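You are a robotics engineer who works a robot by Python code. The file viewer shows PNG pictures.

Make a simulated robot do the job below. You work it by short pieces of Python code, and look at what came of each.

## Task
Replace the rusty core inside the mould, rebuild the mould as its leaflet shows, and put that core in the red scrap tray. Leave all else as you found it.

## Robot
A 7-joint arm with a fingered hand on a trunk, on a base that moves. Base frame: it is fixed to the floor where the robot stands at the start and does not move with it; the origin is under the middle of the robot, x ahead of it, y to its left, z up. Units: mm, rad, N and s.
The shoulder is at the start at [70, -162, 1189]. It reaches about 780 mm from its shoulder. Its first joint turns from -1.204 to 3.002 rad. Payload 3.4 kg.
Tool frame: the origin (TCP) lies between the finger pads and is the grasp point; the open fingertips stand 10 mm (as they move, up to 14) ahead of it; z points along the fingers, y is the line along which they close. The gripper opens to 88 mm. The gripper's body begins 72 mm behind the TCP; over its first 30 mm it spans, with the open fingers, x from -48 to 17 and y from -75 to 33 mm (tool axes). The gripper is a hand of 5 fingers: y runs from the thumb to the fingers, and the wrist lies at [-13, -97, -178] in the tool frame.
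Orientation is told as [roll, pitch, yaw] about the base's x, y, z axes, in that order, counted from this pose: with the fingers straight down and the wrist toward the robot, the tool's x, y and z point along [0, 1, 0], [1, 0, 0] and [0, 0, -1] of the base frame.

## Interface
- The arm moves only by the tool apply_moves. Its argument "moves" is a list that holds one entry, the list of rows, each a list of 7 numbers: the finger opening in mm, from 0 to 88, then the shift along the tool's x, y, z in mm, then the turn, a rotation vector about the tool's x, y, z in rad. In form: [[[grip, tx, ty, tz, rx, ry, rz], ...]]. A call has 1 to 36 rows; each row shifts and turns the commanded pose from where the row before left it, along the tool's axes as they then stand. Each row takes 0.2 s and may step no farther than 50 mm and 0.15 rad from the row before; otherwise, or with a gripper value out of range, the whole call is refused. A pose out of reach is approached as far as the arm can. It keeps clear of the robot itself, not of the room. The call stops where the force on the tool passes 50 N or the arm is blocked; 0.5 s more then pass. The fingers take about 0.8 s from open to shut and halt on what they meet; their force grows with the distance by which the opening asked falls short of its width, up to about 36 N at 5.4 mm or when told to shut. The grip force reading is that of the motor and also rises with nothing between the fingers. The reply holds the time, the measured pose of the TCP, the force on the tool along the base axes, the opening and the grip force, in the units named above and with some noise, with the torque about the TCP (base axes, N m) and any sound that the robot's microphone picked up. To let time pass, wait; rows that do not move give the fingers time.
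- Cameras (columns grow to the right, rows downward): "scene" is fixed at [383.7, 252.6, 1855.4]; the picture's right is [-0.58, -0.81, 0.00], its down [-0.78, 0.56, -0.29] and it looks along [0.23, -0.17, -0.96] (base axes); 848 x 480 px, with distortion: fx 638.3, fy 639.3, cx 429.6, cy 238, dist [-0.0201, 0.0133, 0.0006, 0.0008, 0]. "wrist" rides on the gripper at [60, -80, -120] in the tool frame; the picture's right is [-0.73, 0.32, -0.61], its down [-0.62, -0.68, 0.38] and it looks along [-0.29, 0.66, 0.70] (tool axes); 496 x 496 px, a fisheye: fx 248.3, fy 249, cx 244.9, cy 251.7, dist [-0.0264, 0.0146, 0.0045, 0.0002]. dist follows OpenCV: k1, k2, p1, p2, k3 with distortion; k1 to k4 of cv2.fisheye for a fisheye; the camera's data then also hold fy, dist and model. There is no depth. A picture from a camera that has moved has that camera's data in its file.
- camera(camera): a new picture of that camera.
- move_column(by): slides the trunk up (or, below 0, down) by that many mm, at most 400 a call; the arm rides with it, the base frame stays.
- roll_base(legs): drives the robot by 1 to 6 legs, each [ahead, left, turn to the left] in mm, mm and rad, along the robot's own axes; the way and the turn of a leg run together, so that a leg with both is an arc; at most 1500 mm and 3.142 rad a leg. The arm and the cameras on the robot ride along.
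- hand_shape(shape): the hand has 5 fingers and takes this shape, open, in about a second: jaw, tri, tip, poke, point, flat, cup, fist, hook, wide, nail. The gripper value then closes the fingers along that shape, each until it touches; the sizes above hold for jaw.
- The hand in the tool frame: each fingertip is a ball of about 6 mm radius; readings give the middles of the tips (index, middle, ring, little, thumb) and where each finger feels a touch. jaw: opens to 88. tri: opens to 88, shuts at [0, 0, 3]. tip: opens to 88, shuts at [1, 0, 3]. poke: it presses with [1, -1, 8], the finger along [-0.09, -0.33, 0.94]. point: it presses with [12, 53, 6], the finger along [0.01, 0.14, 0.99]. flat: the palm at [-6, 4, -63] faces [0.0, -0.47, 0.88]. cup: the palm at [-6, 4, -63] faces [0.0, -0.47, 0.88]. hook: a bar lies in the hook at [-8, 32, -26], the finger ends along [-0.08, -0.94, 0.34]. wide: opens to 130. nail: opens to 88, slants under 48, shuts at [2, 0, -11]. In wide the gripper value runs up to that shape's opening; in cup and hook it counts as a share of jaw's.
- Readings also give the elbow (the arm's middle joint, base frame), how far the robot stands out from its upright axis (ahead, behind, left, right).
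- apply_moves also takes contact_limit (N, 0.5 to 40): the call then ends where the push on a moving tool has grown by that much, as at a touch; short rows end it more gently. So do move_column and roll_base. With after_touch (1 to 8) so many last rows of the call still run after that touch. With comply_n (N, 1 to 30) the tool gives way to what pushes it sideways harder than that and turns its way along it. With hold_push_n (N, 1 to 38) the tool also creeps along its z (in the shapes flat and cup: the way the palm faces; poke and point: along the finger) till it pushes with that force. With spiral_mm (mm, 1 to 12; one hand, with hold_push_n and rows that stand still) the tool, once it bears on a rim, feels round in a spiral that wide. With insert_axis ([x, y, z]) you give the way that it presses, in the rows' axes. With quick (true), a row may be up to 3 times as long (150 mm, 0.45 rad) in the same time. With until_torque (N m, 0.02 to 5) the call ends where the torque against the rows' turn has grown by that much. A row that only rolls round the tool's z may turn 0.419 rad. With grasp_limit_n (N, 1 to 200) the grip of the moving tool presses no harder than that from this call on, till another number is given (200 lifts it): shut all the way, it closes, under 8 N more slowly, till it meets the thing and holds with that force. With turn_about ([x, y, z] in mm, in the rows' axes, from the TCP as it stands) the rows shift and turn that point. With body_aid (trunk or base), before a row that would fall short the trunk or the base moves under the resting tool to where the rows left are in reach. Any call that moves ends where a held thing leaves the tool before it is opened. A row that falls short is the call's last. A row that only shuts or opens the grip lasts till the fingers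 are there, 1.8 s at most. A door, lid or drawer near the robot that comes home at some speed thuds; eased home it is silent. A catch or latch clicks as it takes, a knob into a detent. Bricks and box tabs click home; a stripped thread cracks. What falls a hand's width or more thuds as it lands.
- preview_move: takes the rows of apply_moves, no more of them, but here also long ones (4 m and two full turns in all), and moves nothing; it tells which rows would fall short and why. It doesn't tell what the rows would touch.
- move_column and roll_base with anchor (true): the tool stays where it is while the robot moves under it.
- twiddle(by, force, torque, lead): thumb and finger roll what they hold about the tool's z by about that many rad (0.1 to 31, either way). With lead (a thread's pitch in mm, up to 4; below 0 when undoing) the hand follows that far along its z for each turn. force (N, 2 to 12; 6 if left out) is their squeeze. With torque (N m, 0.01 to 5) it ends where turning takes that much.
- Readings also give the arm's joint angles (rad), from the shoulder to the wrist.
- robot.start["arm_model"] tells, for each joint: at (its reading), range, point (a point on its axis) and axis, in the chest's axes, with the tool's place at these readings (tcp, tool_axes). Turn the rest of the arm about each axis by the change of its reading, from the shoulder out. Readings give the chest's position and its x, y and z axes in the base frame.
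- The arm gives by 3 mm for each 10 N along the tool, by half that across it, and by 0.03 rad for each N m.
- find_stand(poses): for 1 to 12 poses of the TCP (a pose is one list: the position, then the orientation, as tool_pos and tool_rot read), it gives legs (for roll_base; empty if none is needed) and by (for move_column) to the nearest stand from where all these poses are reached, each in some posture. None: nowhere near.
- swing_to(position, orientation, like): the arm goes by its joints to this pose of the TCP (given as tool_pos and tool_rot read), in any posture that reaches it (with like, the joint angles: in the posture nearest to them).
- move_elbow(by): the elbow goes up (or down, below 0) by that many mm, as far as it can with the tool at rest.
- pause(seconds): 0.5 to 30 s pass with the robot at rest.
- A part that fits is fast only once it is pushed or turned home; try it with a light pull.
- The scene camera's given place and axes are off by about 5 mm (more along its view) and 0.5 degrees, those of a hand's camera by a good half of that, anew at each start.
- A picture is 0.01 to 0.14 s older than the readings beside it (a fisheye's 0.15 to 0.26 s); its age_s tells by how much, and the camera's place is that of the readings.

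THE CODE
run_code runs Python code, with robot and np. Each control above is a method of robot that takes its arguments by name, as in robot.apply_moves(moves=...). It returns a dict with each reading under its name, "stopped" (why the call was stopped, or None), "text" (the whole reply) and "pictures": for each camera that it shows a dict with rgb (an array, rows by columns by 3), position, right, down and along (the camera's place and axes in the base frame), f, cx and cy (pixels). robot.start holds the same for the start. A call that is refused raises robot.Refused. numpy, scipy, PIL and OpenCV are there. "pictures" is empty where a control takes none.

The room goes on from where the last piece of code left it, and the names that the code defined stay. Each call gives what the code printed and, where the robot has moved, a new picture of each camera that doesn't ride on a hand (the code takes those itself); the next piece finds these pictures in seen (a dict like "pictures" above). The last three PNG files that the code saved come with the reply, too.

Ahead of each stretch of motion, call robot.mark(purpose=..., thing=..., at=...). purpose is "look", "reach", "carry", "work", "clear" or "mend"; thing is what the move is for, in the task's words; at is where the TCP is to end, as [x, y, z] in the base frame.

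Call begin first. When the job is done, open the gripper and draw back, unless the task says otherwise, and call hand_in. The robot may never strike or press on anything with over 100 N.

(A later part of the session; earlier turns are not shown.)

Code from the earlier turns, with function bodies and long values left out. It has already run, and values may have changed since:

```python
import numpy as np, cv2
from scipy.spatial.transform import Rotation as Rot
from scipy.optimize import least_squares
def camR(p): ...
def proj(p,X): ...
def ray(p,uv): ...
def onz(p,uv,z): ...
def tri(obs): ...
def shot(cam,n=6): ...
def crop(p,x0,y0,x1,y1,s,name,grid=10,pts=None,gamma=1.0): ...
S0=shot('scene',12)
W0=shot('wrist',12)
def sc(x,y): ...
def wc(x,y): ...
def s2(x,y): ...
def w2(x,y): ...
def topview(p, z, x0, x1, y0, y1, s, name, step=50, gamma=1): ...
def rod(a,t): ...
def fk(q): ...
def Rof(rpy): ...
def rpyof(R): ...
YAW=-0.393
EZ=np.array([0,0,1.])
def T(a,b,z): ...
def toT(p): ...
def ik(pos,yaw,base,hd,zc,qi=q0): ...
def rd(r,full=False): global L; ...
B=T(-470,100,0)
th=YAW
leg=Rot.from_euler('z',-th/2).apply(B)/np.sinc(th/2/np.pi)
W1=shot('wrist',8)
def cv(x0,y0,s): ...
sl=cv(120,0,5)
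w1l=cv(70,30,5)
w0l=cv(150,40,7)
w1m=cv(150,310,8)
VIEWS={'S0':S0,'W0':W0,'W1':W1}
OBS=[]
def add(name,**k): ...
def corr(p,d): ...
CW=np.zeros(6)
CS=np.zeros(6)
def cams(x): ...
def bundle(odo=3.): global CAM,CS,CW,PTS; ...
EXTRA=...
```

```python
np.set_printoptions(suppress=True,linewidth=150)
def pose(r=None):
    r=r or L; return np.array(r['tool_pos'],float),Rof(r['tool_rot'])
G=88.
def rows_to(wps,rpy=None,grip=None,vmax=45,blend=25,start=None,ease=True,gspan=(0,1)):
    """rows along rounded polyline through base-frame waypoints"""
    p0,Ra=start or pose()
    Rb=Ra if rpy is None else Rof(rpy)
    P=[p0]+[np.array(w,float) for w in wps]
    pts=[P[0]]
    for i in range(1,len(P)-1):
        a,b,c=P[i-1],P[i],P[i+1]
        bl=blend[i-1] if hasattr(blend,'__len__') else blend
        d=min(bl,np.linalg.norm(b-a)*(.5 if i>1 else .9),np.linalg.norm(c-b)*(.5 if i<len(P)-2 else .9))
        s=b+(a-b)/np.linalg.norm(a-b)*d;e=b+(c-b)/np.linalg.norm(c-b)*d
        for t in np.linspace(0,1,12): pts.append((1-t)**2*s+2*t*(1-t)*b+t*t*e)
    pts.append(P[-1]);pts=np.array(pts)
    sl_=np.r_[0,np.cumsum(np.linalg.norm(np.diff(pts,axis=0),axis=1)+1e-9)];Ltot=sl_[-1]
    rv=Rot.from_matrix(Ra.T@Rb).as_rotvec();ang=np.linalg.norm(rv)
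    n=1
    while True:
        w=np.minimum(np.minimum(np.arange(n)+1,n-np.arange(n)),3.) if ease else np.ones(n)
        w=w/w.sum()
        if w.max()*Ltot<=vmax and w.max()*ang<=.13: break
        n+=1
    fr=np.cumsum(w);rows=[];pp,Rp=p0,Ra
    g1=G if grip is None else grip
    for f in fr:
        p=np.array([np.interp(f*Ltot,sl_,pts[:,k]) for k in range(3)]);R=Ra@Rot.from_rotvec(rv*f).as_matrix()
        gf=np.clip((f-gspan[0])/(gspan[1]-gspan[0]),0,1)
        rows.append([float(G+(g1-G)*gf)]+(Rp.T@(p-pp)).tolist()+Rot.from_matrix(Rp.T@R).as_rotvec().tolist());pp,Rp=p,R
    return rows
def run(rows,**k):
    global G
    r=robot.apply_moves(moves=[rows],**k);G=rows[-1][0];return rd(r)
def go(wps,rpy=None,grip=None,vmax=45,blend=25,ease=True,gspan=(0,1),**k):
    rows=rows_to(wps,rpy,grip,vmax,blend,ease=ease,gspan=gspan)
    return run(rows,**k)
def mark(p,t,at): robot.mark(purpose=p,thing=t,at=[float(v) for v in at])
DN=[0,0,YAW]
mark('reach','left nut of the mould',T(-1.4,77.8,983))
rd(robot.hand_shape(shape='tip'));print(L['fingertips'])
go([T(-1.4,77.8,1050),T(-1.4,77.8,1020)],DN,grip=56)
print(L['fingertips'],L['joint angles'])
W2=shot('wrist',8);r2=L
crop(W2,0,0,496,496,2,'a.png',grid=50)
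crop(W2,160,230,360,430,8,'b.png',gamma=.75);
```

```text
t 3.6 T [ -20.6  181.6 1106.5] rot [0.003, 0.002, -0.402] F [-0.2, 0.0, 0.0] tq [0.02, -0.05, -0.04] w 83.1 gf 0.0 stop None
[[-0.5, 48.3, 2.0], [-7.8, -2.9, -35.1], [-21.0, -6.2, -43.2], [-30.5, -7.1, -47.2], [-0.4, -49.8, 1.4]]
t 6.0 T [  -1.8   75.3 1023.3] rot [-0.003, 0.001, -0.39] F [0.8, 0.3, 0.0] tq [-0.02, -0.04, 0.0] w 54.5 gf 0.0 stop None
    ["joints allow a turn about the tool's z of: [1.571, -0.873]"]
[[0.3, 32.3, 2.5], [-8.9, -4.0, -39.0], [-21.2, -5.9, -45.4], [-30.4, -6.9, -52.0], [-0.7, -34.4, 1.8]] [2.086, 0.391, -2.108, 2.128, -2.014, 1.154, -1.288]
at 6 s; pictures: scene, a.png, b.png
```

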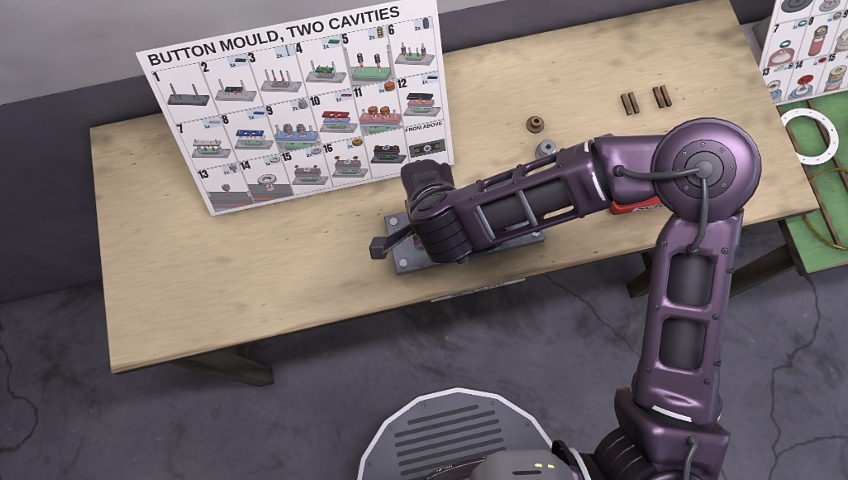

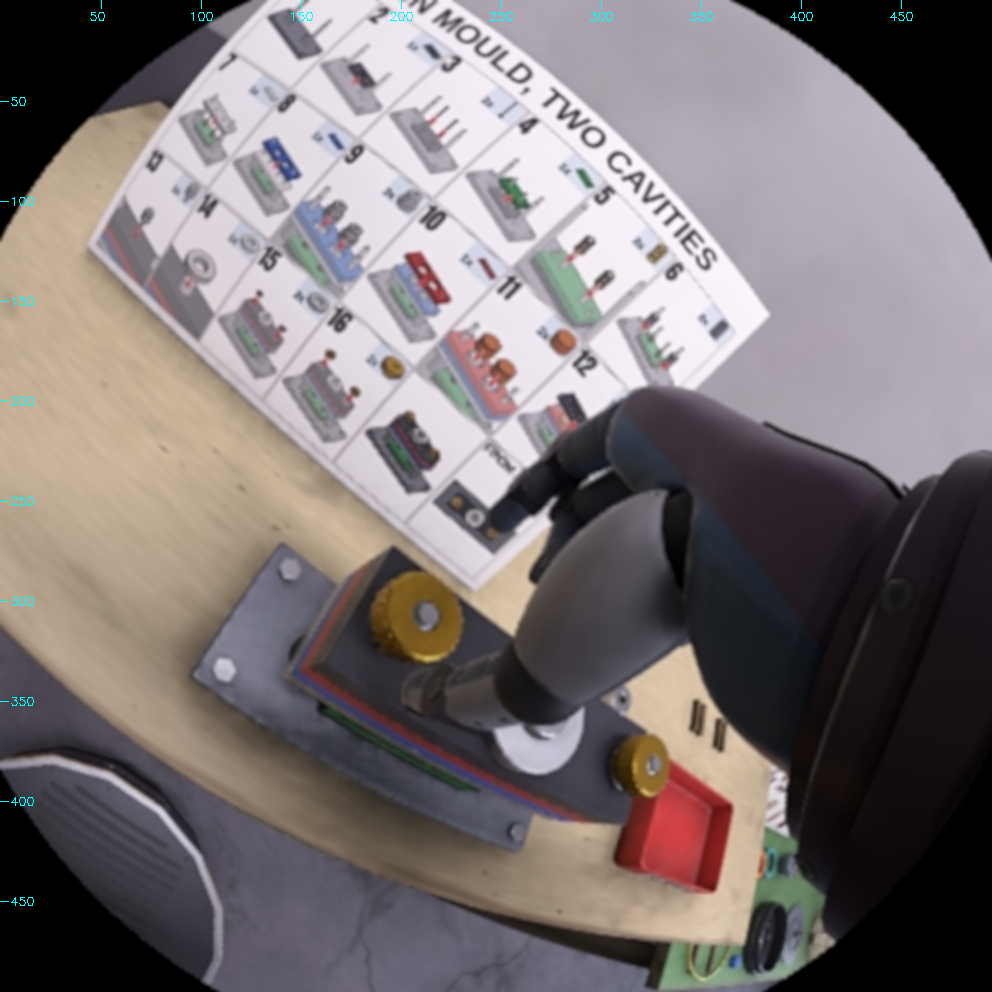

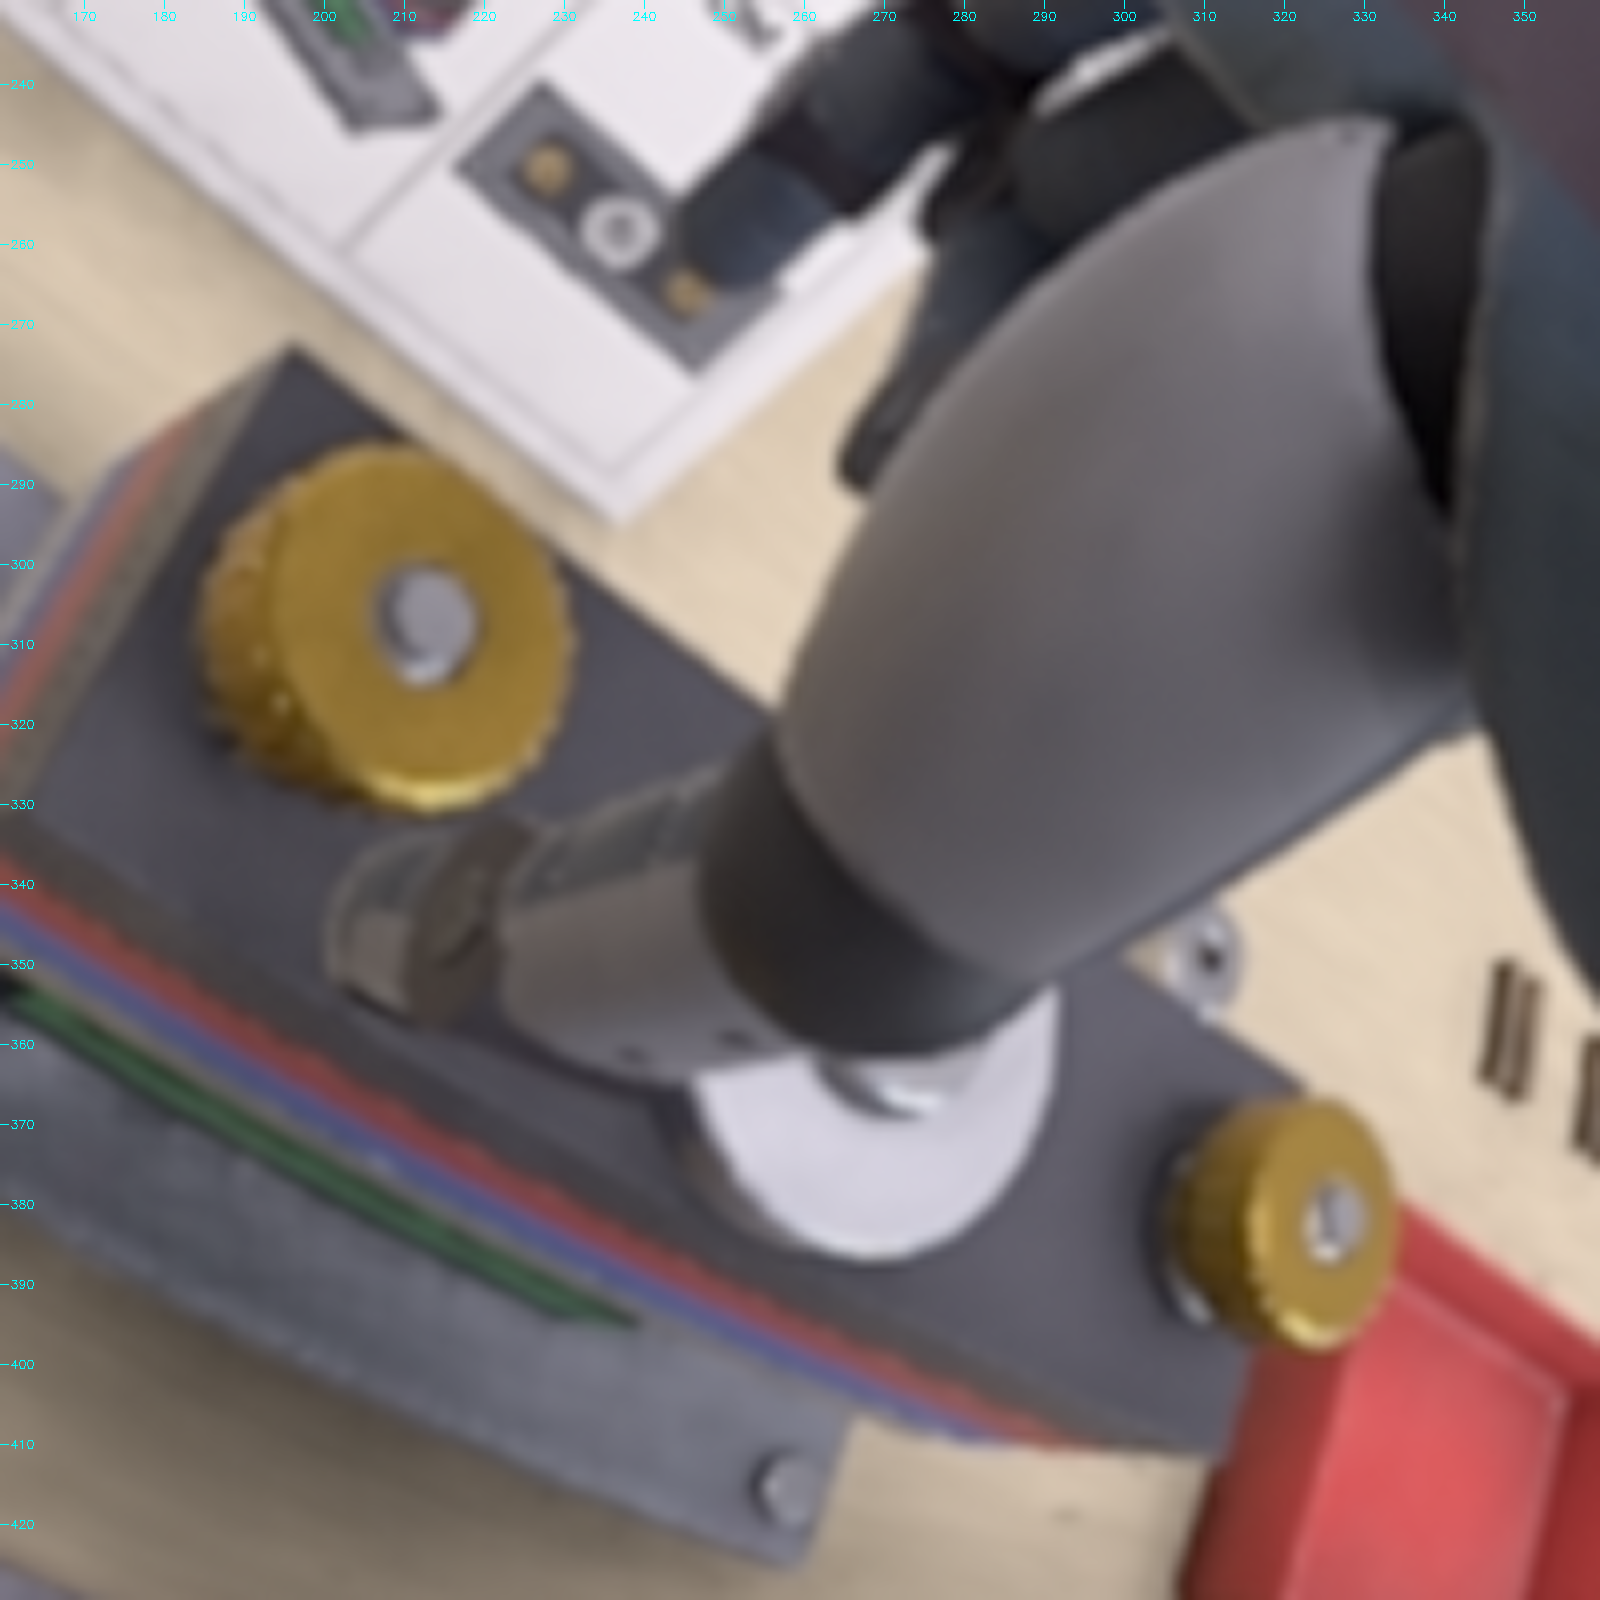

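```python
rc=robot.camera(camera='wrist');print(rc.keys());print(rc['text'])
pp,RR=pose(r2)
print('cam in tool',RR.T@(W2['position']-pp),(RR.T@camR(W2).T).T.round(4))
crop(W2,85,255,225,365,10,'a.png',gamma=.8)
crop(W2,30,10,400,220,4,'b.png',grid=20)
c=corr(W2,CW)
pts=[]
for t in [r2['fingertips'][0],r2['fingertips'][4]]:
    X=pp+RR@np.array(t);v=X-c['position'];v/=np.linalg.norm(v);a=np.cross(v,EZ);a/=np.linalg.norm(a);b=np.cross(v,a)
    pts+=list(proj(c,[X+6*(np.cos(k)*a+np.sin(k)*b) for k in np.linspace(0,6.28,40)]))
crop(W2,190,230,300,370,10,'c.png',gamma=.6,pts=pts);
```

```text
dict_keys(['stopped', 'text', 'taken', 'pictures'])
taken
cam in tool [  60.65846268  -80.77449629 -119.90180005] [[-0.7261  0.3212 -0.608 ]
 [-0.6222 -0.6833  0.3821]
 [-0.2927  0.6557  0.696 ]]
at 6 s; pictures: a.png, b.png, c.png
```

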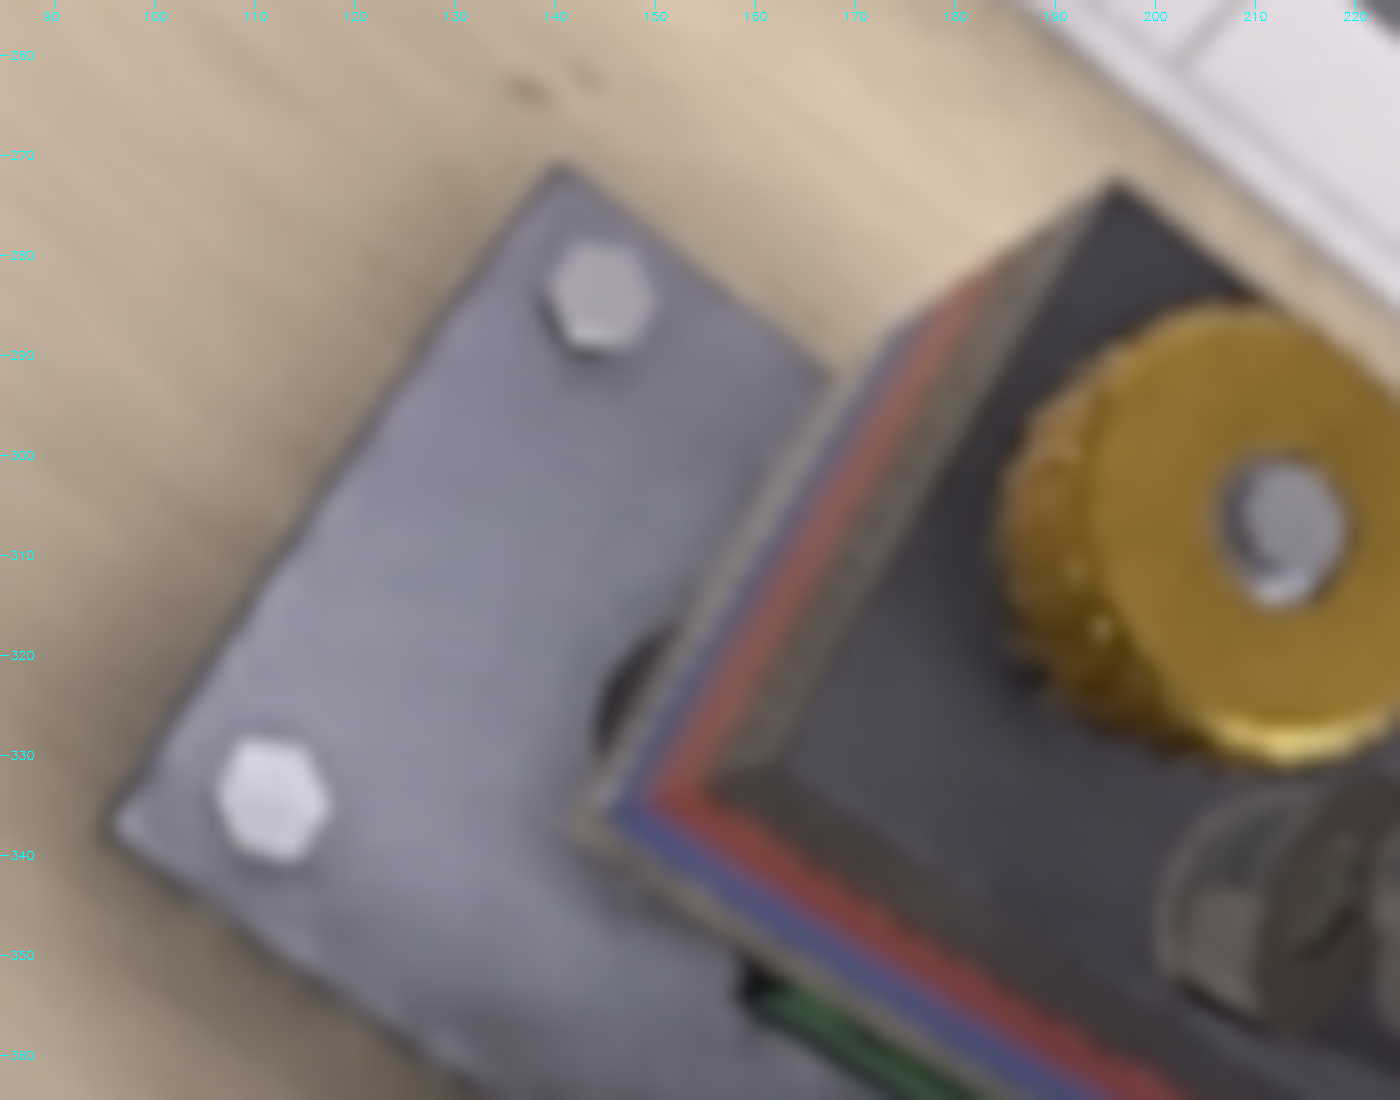

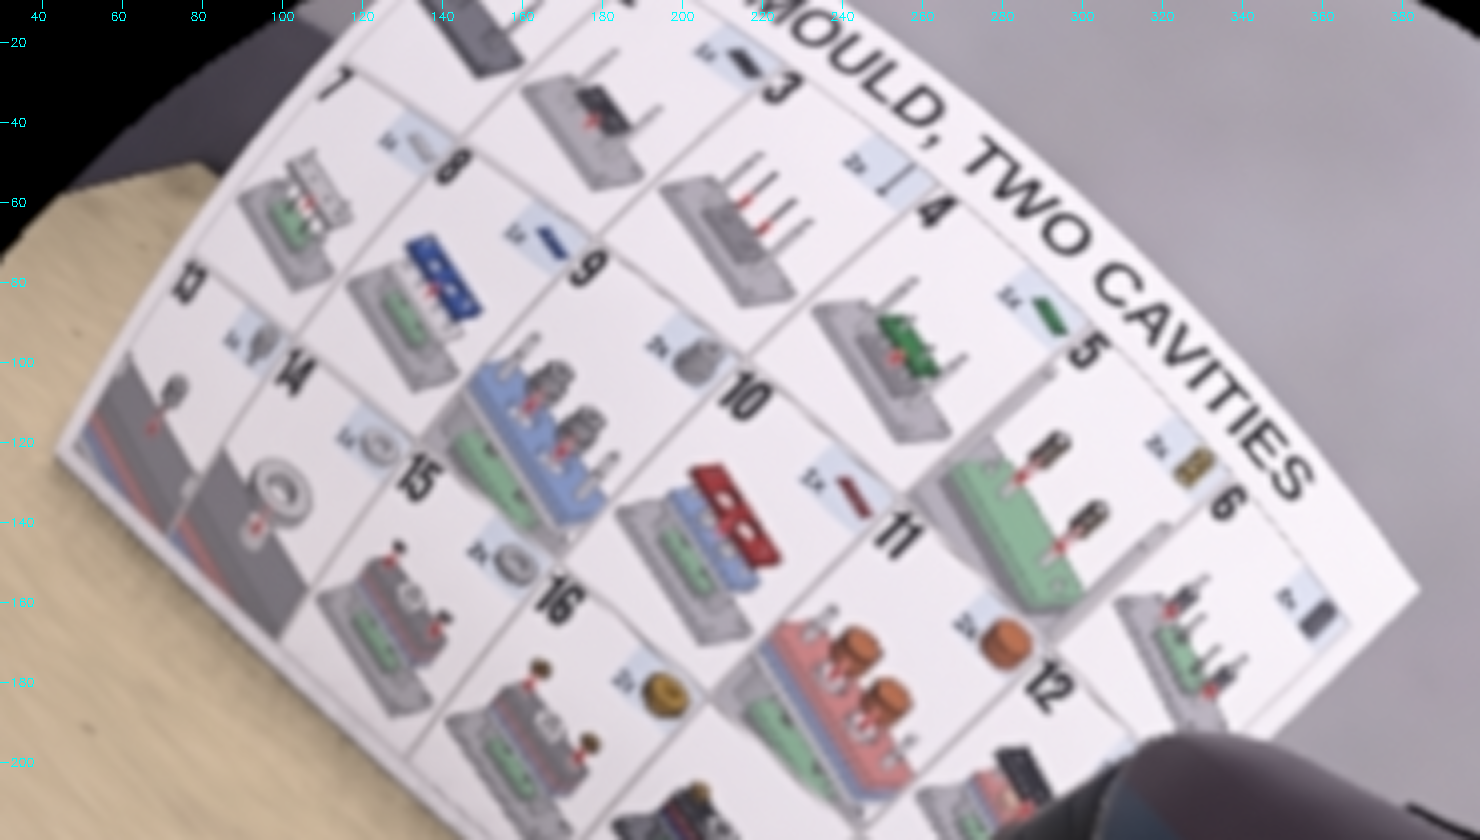

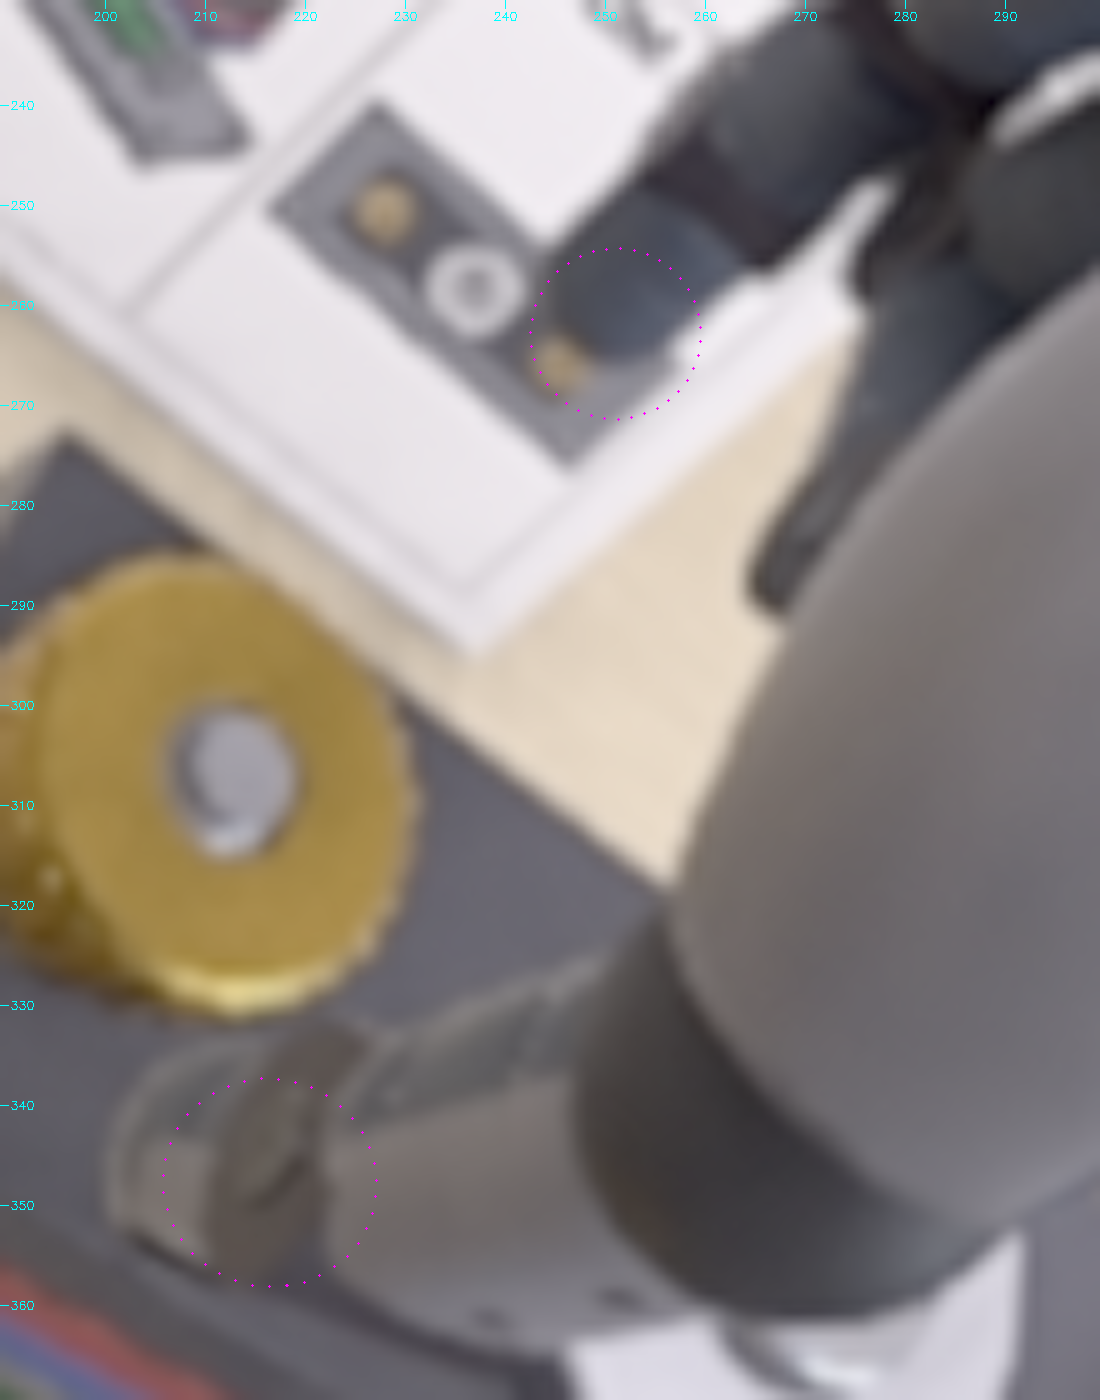

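```python
VIEWS['W2']=W2
a=cv(85,255,10);b=cv(30,10,4);c_=cv(160,230,8)
add('boltBL',W2=a(601,295));add('boltFL',W2=a(273,799));add('baseFL',W2=a(108,826));add('topFL',W2=a(780,760))
add('topBL',W2=a(1117,176),S0=sc(270,318));add('studL',W2=a(1288,518))
add('lBL',W2=b(55,455));add('gold',W2=b(665,695));add('green',W2=b(1050,317));add('blue',W2=b(552,242));add('red',W2=b(855,497));add('black',W2=b(742,63));add('copper',W2=b(1006,645))
add('lTR',W2=b(1421,589),W0=w0l(1523,1037))
add('studR',W2=c_(1338,1219));add('core',W2=c_(1210,958));add('rest1',W2=c_(1511,1030));add('boltFR',W2=c_(790,1490))
add('lBR',W2=c_(622,525),S0=sl(1670,822))
EXTRA+=[lambda x,P:(P['topFL'][2]-P['topBL'][2])/.3]
RCT=np.array([[-0.7261,0.3212,-0.608],[-0.6222,-0.6833,0.3821],[-0.2927,0.6557,0.696]]);u_,s_,v_=np.linalg.svd(RCT);RCT=u_@v_
PCT=np.array([60,-80,-120.])
def toolof(p):
    R=camR(p).T@RCT; return p['position']-R@PCT,R
for n in ['W0','W1','W2']:
    p_,R_=toolof(VIEWS[n]);print(n,p_.round(2),toT(p_).round(2),rpyof(R_).round(4))
def tipres(x,P):
    c=corr(W2,x[:6]);p_,R_=toolof(W2)
    return np.r_[proj(c,p_+R_@np.array(r2['fingertips'][0]))[0]-[251,258.3],proj(c,p_+R_@np.array(r2['fingertips'][4]))[0]-[211.5,344.5]]/2.5
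EXTRA.append(tipres)
bundle()
print(tipres(CW,None)*2.5)
```

```text
W0 [ 446.64   91.66 1105.85] [-176.83    1.56 1105.85] [0.0016 0.0006 0.002 ]
W1 [ 659.33  198.3  1106.54] [ -21.2   181.52 1106.54] [ 0.0033  0.0007 -0.3996]
W2 [ 636.14   93.6  1023.2 ] [  -2.53   75.92 1023.2 ] [-0.003  0.001 -0.39 ]
CW [ 1.0463  2.2847  2.9603 -0.0028 -0.007   0.0083] CS [ -2.451    5.1517 -11.3006  -0.0026   0.0001   0.0033] odo [ 1.6895  1.4775 -0.0018] rms 0.23100031489094253
baseFL [-51.4 125.2 858.4] [1.7 2.3 3.9] []
black [ 248.   278.5 1074.4] [1.9 2.4 3.4] []
blue [203.4 277.8 998.5] [1.9 2.4 3.5] []
boltBL [ 34.5 112.6 864.2] [1.7 2.3 3.5] []
boltFL [-38.4 112.2 864.2] [1.6 2.3 3.5] [('W0', [0.8, -0.4])]
boltFR [ -37.9 -111.   864.2] [1.7 2.6 3.5] []
copper [203.   75.8 999.3] [1.9 2.4 3.4] []
core [ 101.2 -170.3  876.6] [1.8 2.9 3.7] []
gold [159.  143.1 923.4] [1.9 2.3 3.5] []
green [ 247.   143.2 1075.1] [1.9 2.4 3.4] []
lBL [119.8 408.7 845.4] [2.3 2.6 3.9] [('W0', [-1.2, -0.3])]
lBR [115.4 -10.2 852.3] [2.  2.8 4.2] []
lTL [ 268.9  410.1 1108.4] [2.3 2.6 3.6] []
lTR [ 265.5  -10.3 1111.9] [3.1 3.3 3.3] []
red [203.  142.9 998.8] [1.9 2.4 3.4] []
rest1 [ 161.1 -344.6  848.8] [2.2 3.5 3.9] []
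rest2 [ 161.5 -404.9  848.8] [2.3 3.7 3.9] []
sprue [ -2.2   1.7 987.6] [1.6 2.4 3.5] []
stand [ 161.  -169.5  856.8] [2.1 3.1 4.1] []
studL [ -2.7  74.3 995.2] [1.5 2.3 3.3] []
studR [ -2.3 -70.2 995.2] [1.6 2.4 3.3] []
topBL [ 26.6  91.4 970.7] [1.6 2.3 3.4] []
topBR [ 26.9 -89.3 970.8] [1.7 2.5 3.4] []
topFL [-31.1  91.3 970.8] [1.5 2.2 3.4] [('S0', [0.3, -0.8])]
[-2.32535004  1.20457486  1.2960569   0.0696175 ]
at 6 s; pictures: none, as the robot has not moved
```

```python
def circ(a,b,z,r,n=60): return [T(a+r*np.cos(k),b+r*np.sin(k),z) for k in np.linspace(0,2*np.pi,n,endpoint=False)]
def seg(p,q,n=30): return [T(*(np.array(p)*(1-t)+np.array(q)*t)) for t in np.linspace(0,1,n)]
def rect(a0,a1,b0,b1,z): return seg((a0,b0,z),(a1,b0,z))+seg((a1,b0,z),(a1,b1,z),80)+seg((a1,b1,z),(a0,b1,z))+seg((a0,b1,z),(a0,b0,z),80)
def cw(p): return corr(p,CW if p['model']=='fisheye' else CS)
mod=circ(-2.7,74.3,991.5,16)+circ(-2.7,74.3,975.5,16)+circ(-2.3,-70.2,991.5,16)+circ(-2.3,-70.2,975.5,16)+circ(-2.3,-70.2,971,12)+circ(-2.7,74.3,995.2,4)+circ(-2.4,2,978,26)+circ(-2.4,2,987.6,11)+rect(-31.1,26.8,-89.3,91.3,970.8)
crop(W2,160,260,350,420,9,'a.png',gamma=.7,pts=proj(cw(W2),mod))
m2=mod+seg((-31.1,-89.3,953),(-31.1,91.3,953),60)+seg((-31.1,-89.3,937),(-31.1,91.3,937),60)+seg((-31.1,-89.3,923),(-31.1,91.3,923),60)+seg((-31.1,-89.3,909),(-31.1,91.3,909),60)
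crop(W0,170,190,290,330,10,'b.png',gamma=.7,pts=proj(CAM['W0'],m2));
```

```text
at 6 s; pictures: a.png, b.png
```

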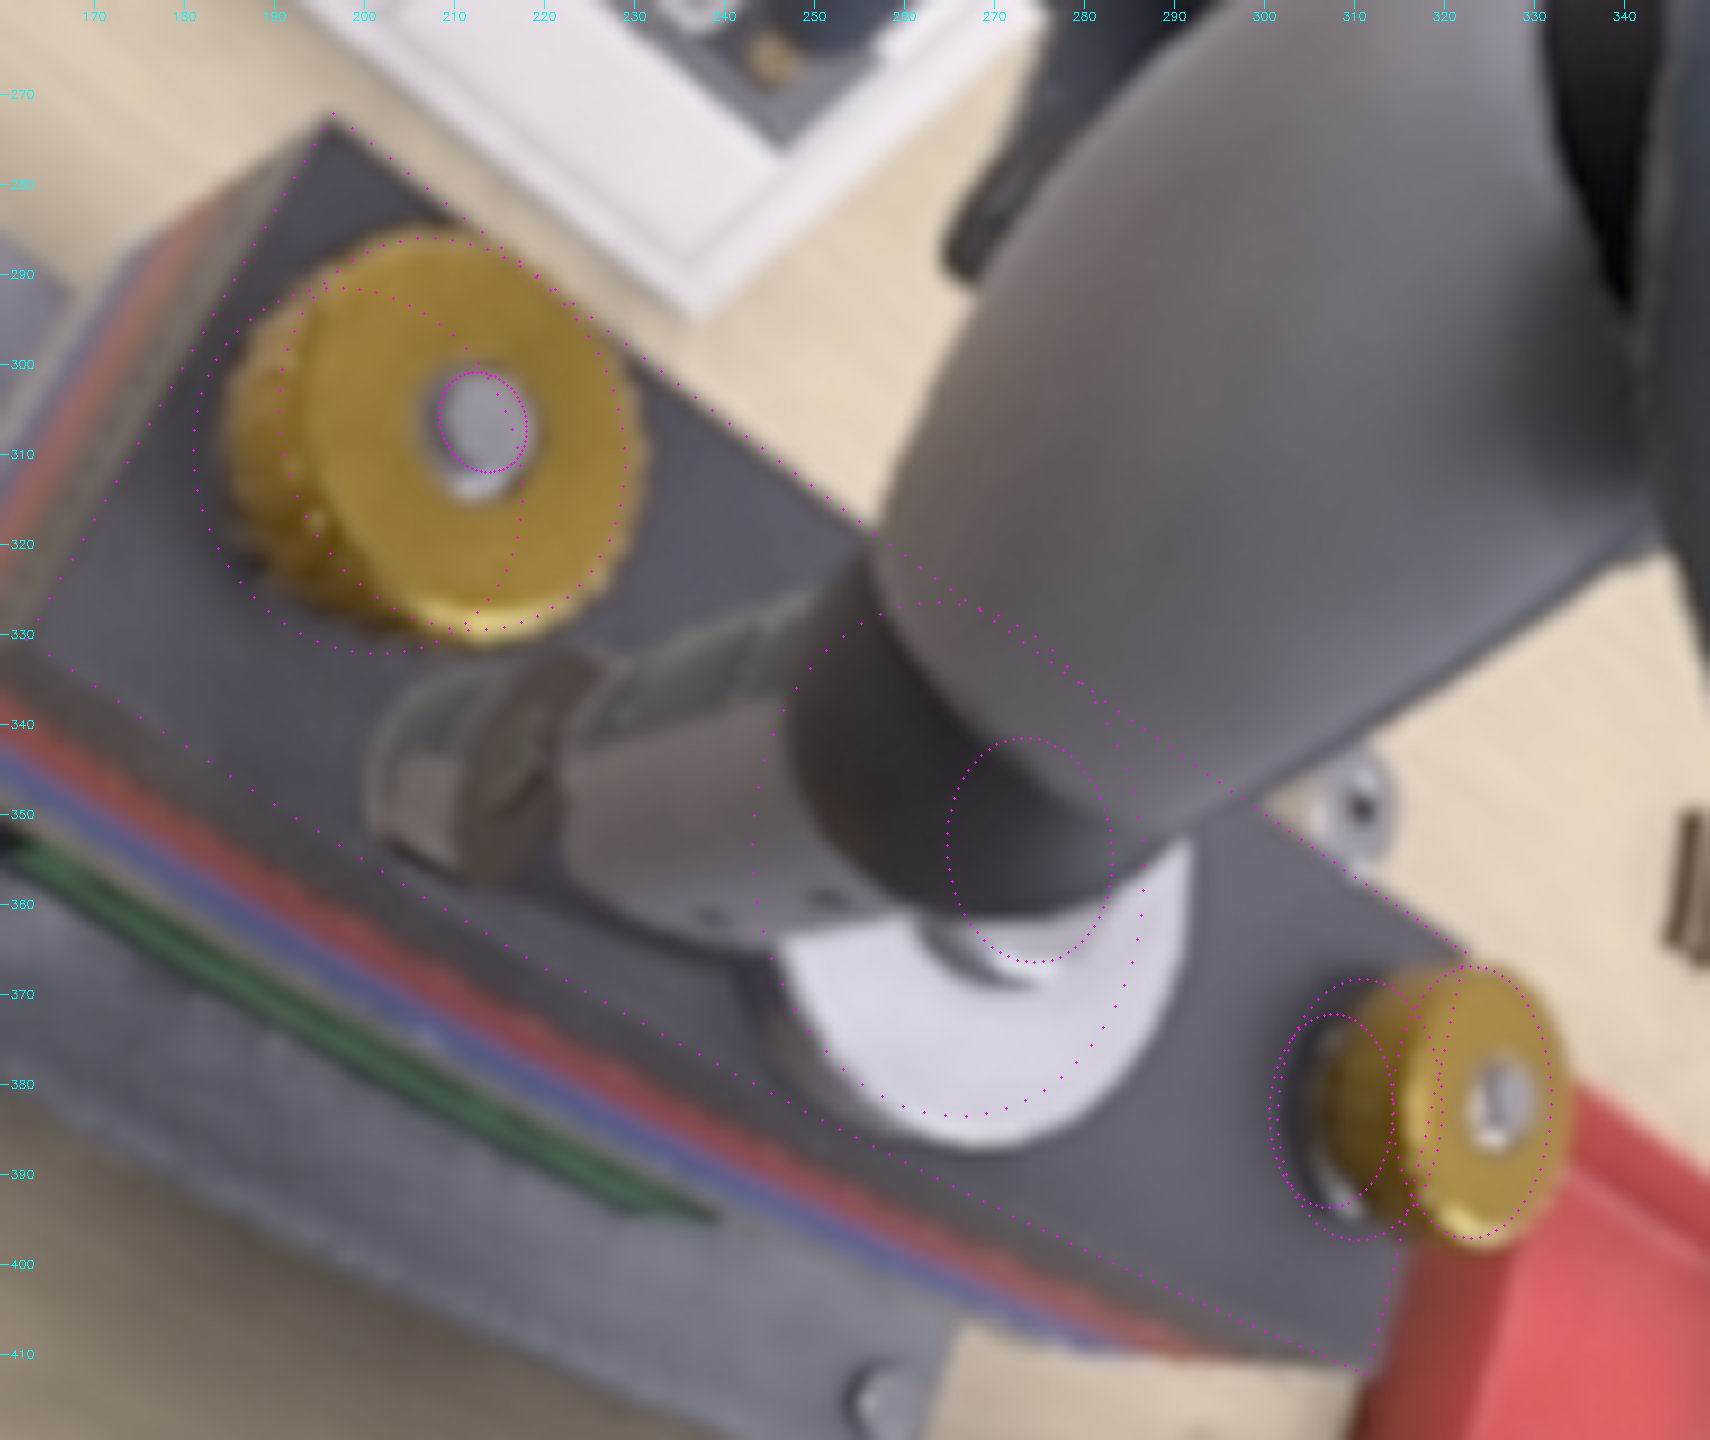

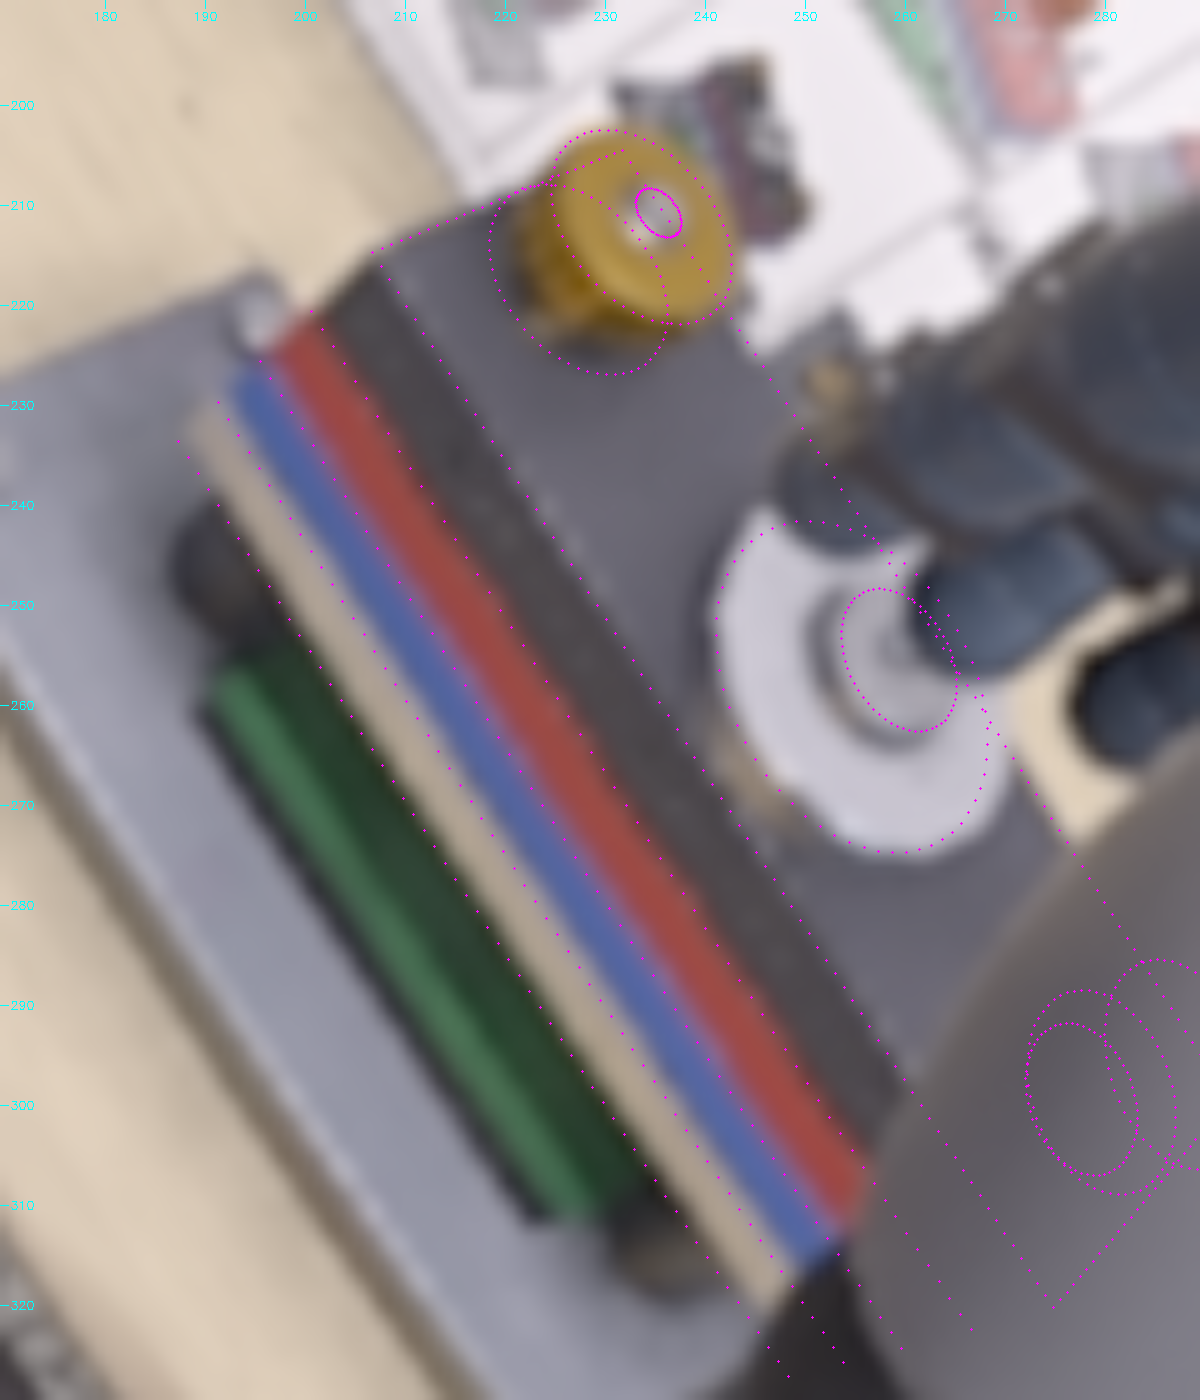

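```python
def here():
    p=shot('wrist',3); return toolof(p)
rows=rows_to([T(-2.2,74.3,988.5)],DN,grip=46,vmax=15,start=here())
run(rows,contact_limit=6)
W3=shot('wrist',6);print(toT(toolof(W3)[0]))
crop(W3,170,220,320,370,8,'a.png',gamma=.7);print(L['fingertips'])
```

```text
t 8.0 T [ -1.8  75.4 986.7] rot [0.006, 0.003, -0.393] F [-0.2, -0.3, 1.0] tq [0.0, 0.01, 0.01] w 46.8 gf 0.1 stop None
    ["joints allow a turn about the tool's z of: [1.745, -0.873]"]
[ -3.03292793  76.62704685 986.16036507]
[[0.1, 29.6, 2.1], [-6.4, -4.2, -39.6], [-21.2, -5.9, -45.4], [-30.2, -7.1, -51.2], [0.1, -30.2, 3.1]]
at 8 s; pictures: scene, a.png
```

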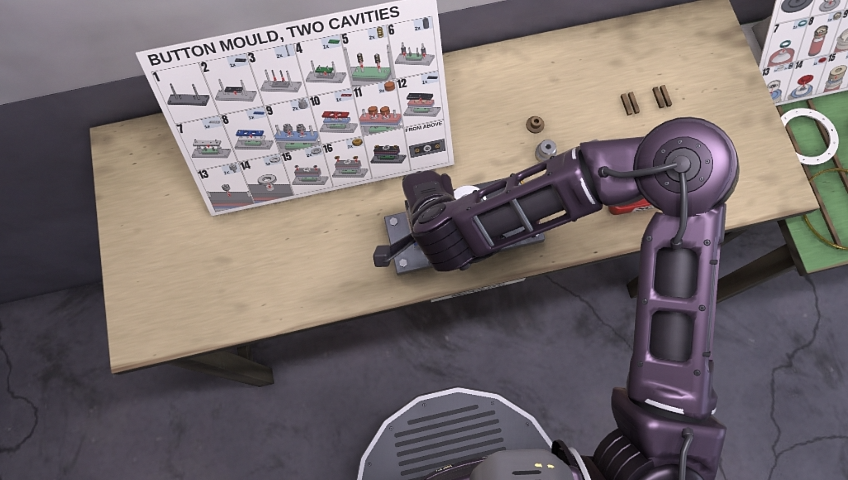

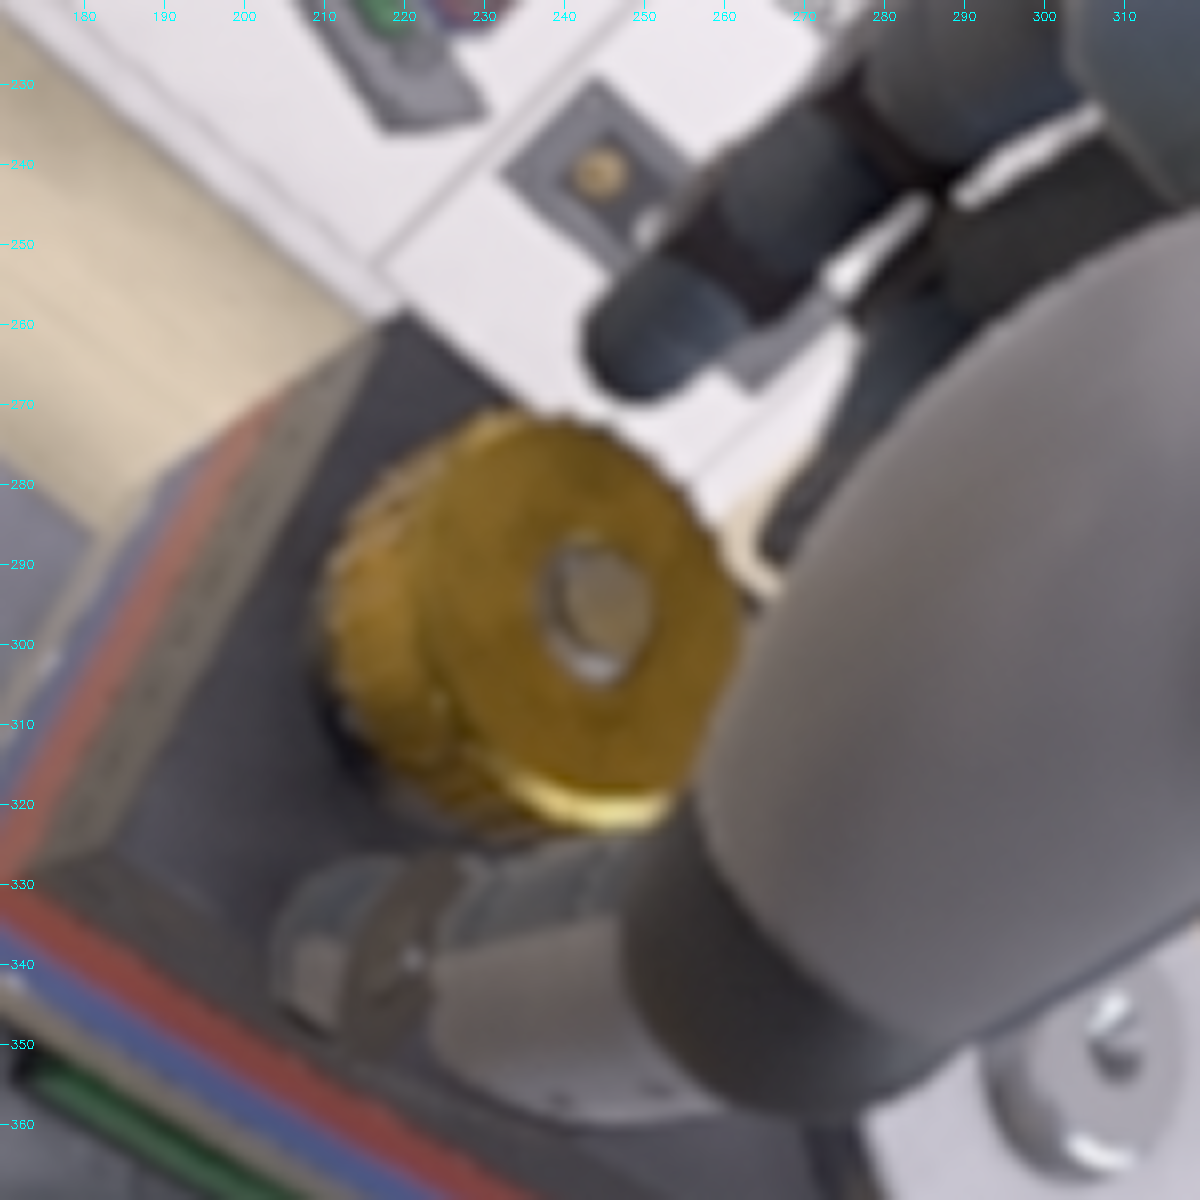

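```python
for i in range(4):
    p=robot.camera(camera='wrist')['pictures']['wrist'];print(p['position'],p['along'],p['right'],p['age_s'])
print(L['tool_pos'],L['tool_rot'],toolof(W3)[0],rpyof(toolof(W3)[1]))
p_,R_=toolof(W3)
X=onz(cw(W3),(170+607/8-.5,220+598/8-.5),995.2);print(toT(X),R_.T@(X-p_))
print(toT(onz(cw(W3),(170+408/8-.5,220+310/8-.5),970.8)))
print(proj(cw(W3),p_+R_@np.array(L['fingertips'][0])),proj(cw(W3),p_+R_@np.array(L['fingertips'][4])))
```

```text
[ 584.6  179.5 1106.7] [ 0.4961 -0.515  -0.699 ] [ 0.0207 -0.7979  0.6024] 0.205
[ 584.6  179.5 1106.7] [ 0.4961 -0.515  -0.699 ] [ 0.0207 -0.7979  0.6024] 0.205
[ 584.6  179.5 1106.7] [ 0.4961 -0.515  -0.699 ] [ 0.0207 -0.7979  0.6024] 0.205
[ 584.6  179.5 1106.7] [ 0.4961 -0.515  -0.699 ] [ 0.0207 -0.7979  0.6024] 0.205
[636.6, 92.8, 986.7] [0.006, 0.003, -0.393] [635.94349258  94.44682733 986.16036507] [ 0.00683672  0.00165505 -0.3895997 ]
[ -4.10686594  75.06894367 995.2       ] [-1.49261748 -1.09418941 -9.04825235]
[ 24.27807704  91.51367153 970.8       ]
[[248.02297523 262.21652632]] [[213.34285282 337.76467177]]
at 8 s; pictures: none, as the robot has not moved
```

```python
mark('work','left nut of the mould',T(-3,74.6,990))
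run([[36,-1.5,-0.8,-1.2,0,0,0],[0,0,0,0,0,0,0],[0,0,0,0,0,0,0],[0,0,0,0,0,0,0]],grasp_limit_n=8)
print(L['fingertips'])
W4=shot('wrist',4);r4=L
crop(W4,170,220,320,370,8,'a.png',gamma=.7);
```

```text
t 10.8 T [ -2.6  74.4 987.3] rot [0.005, 0.002, -0.39] F [1.4, 1.5, 0.4] tq [-0.03, 0.01, -0.01] w 27.8 gf 7.3 stop None
    ['mean force: [1.05, 0.51, -0.04]', 'touch: [[-0.4, 17.2, 2.4], -, -, -, [-0.8, -14.8, 2.4]]', "joints allow a turn about the tool's z of: [1.745, -0.873]"]
[[-0.4, 20.9, 3.4], [-6.5, -2.7, -49.0], [-21.3, -3.9, -54.7], [-30.8, -5.1, -58.8], [1.1, -19.0, 2.2]]
at 11 s; pictures: scene, a.png
```

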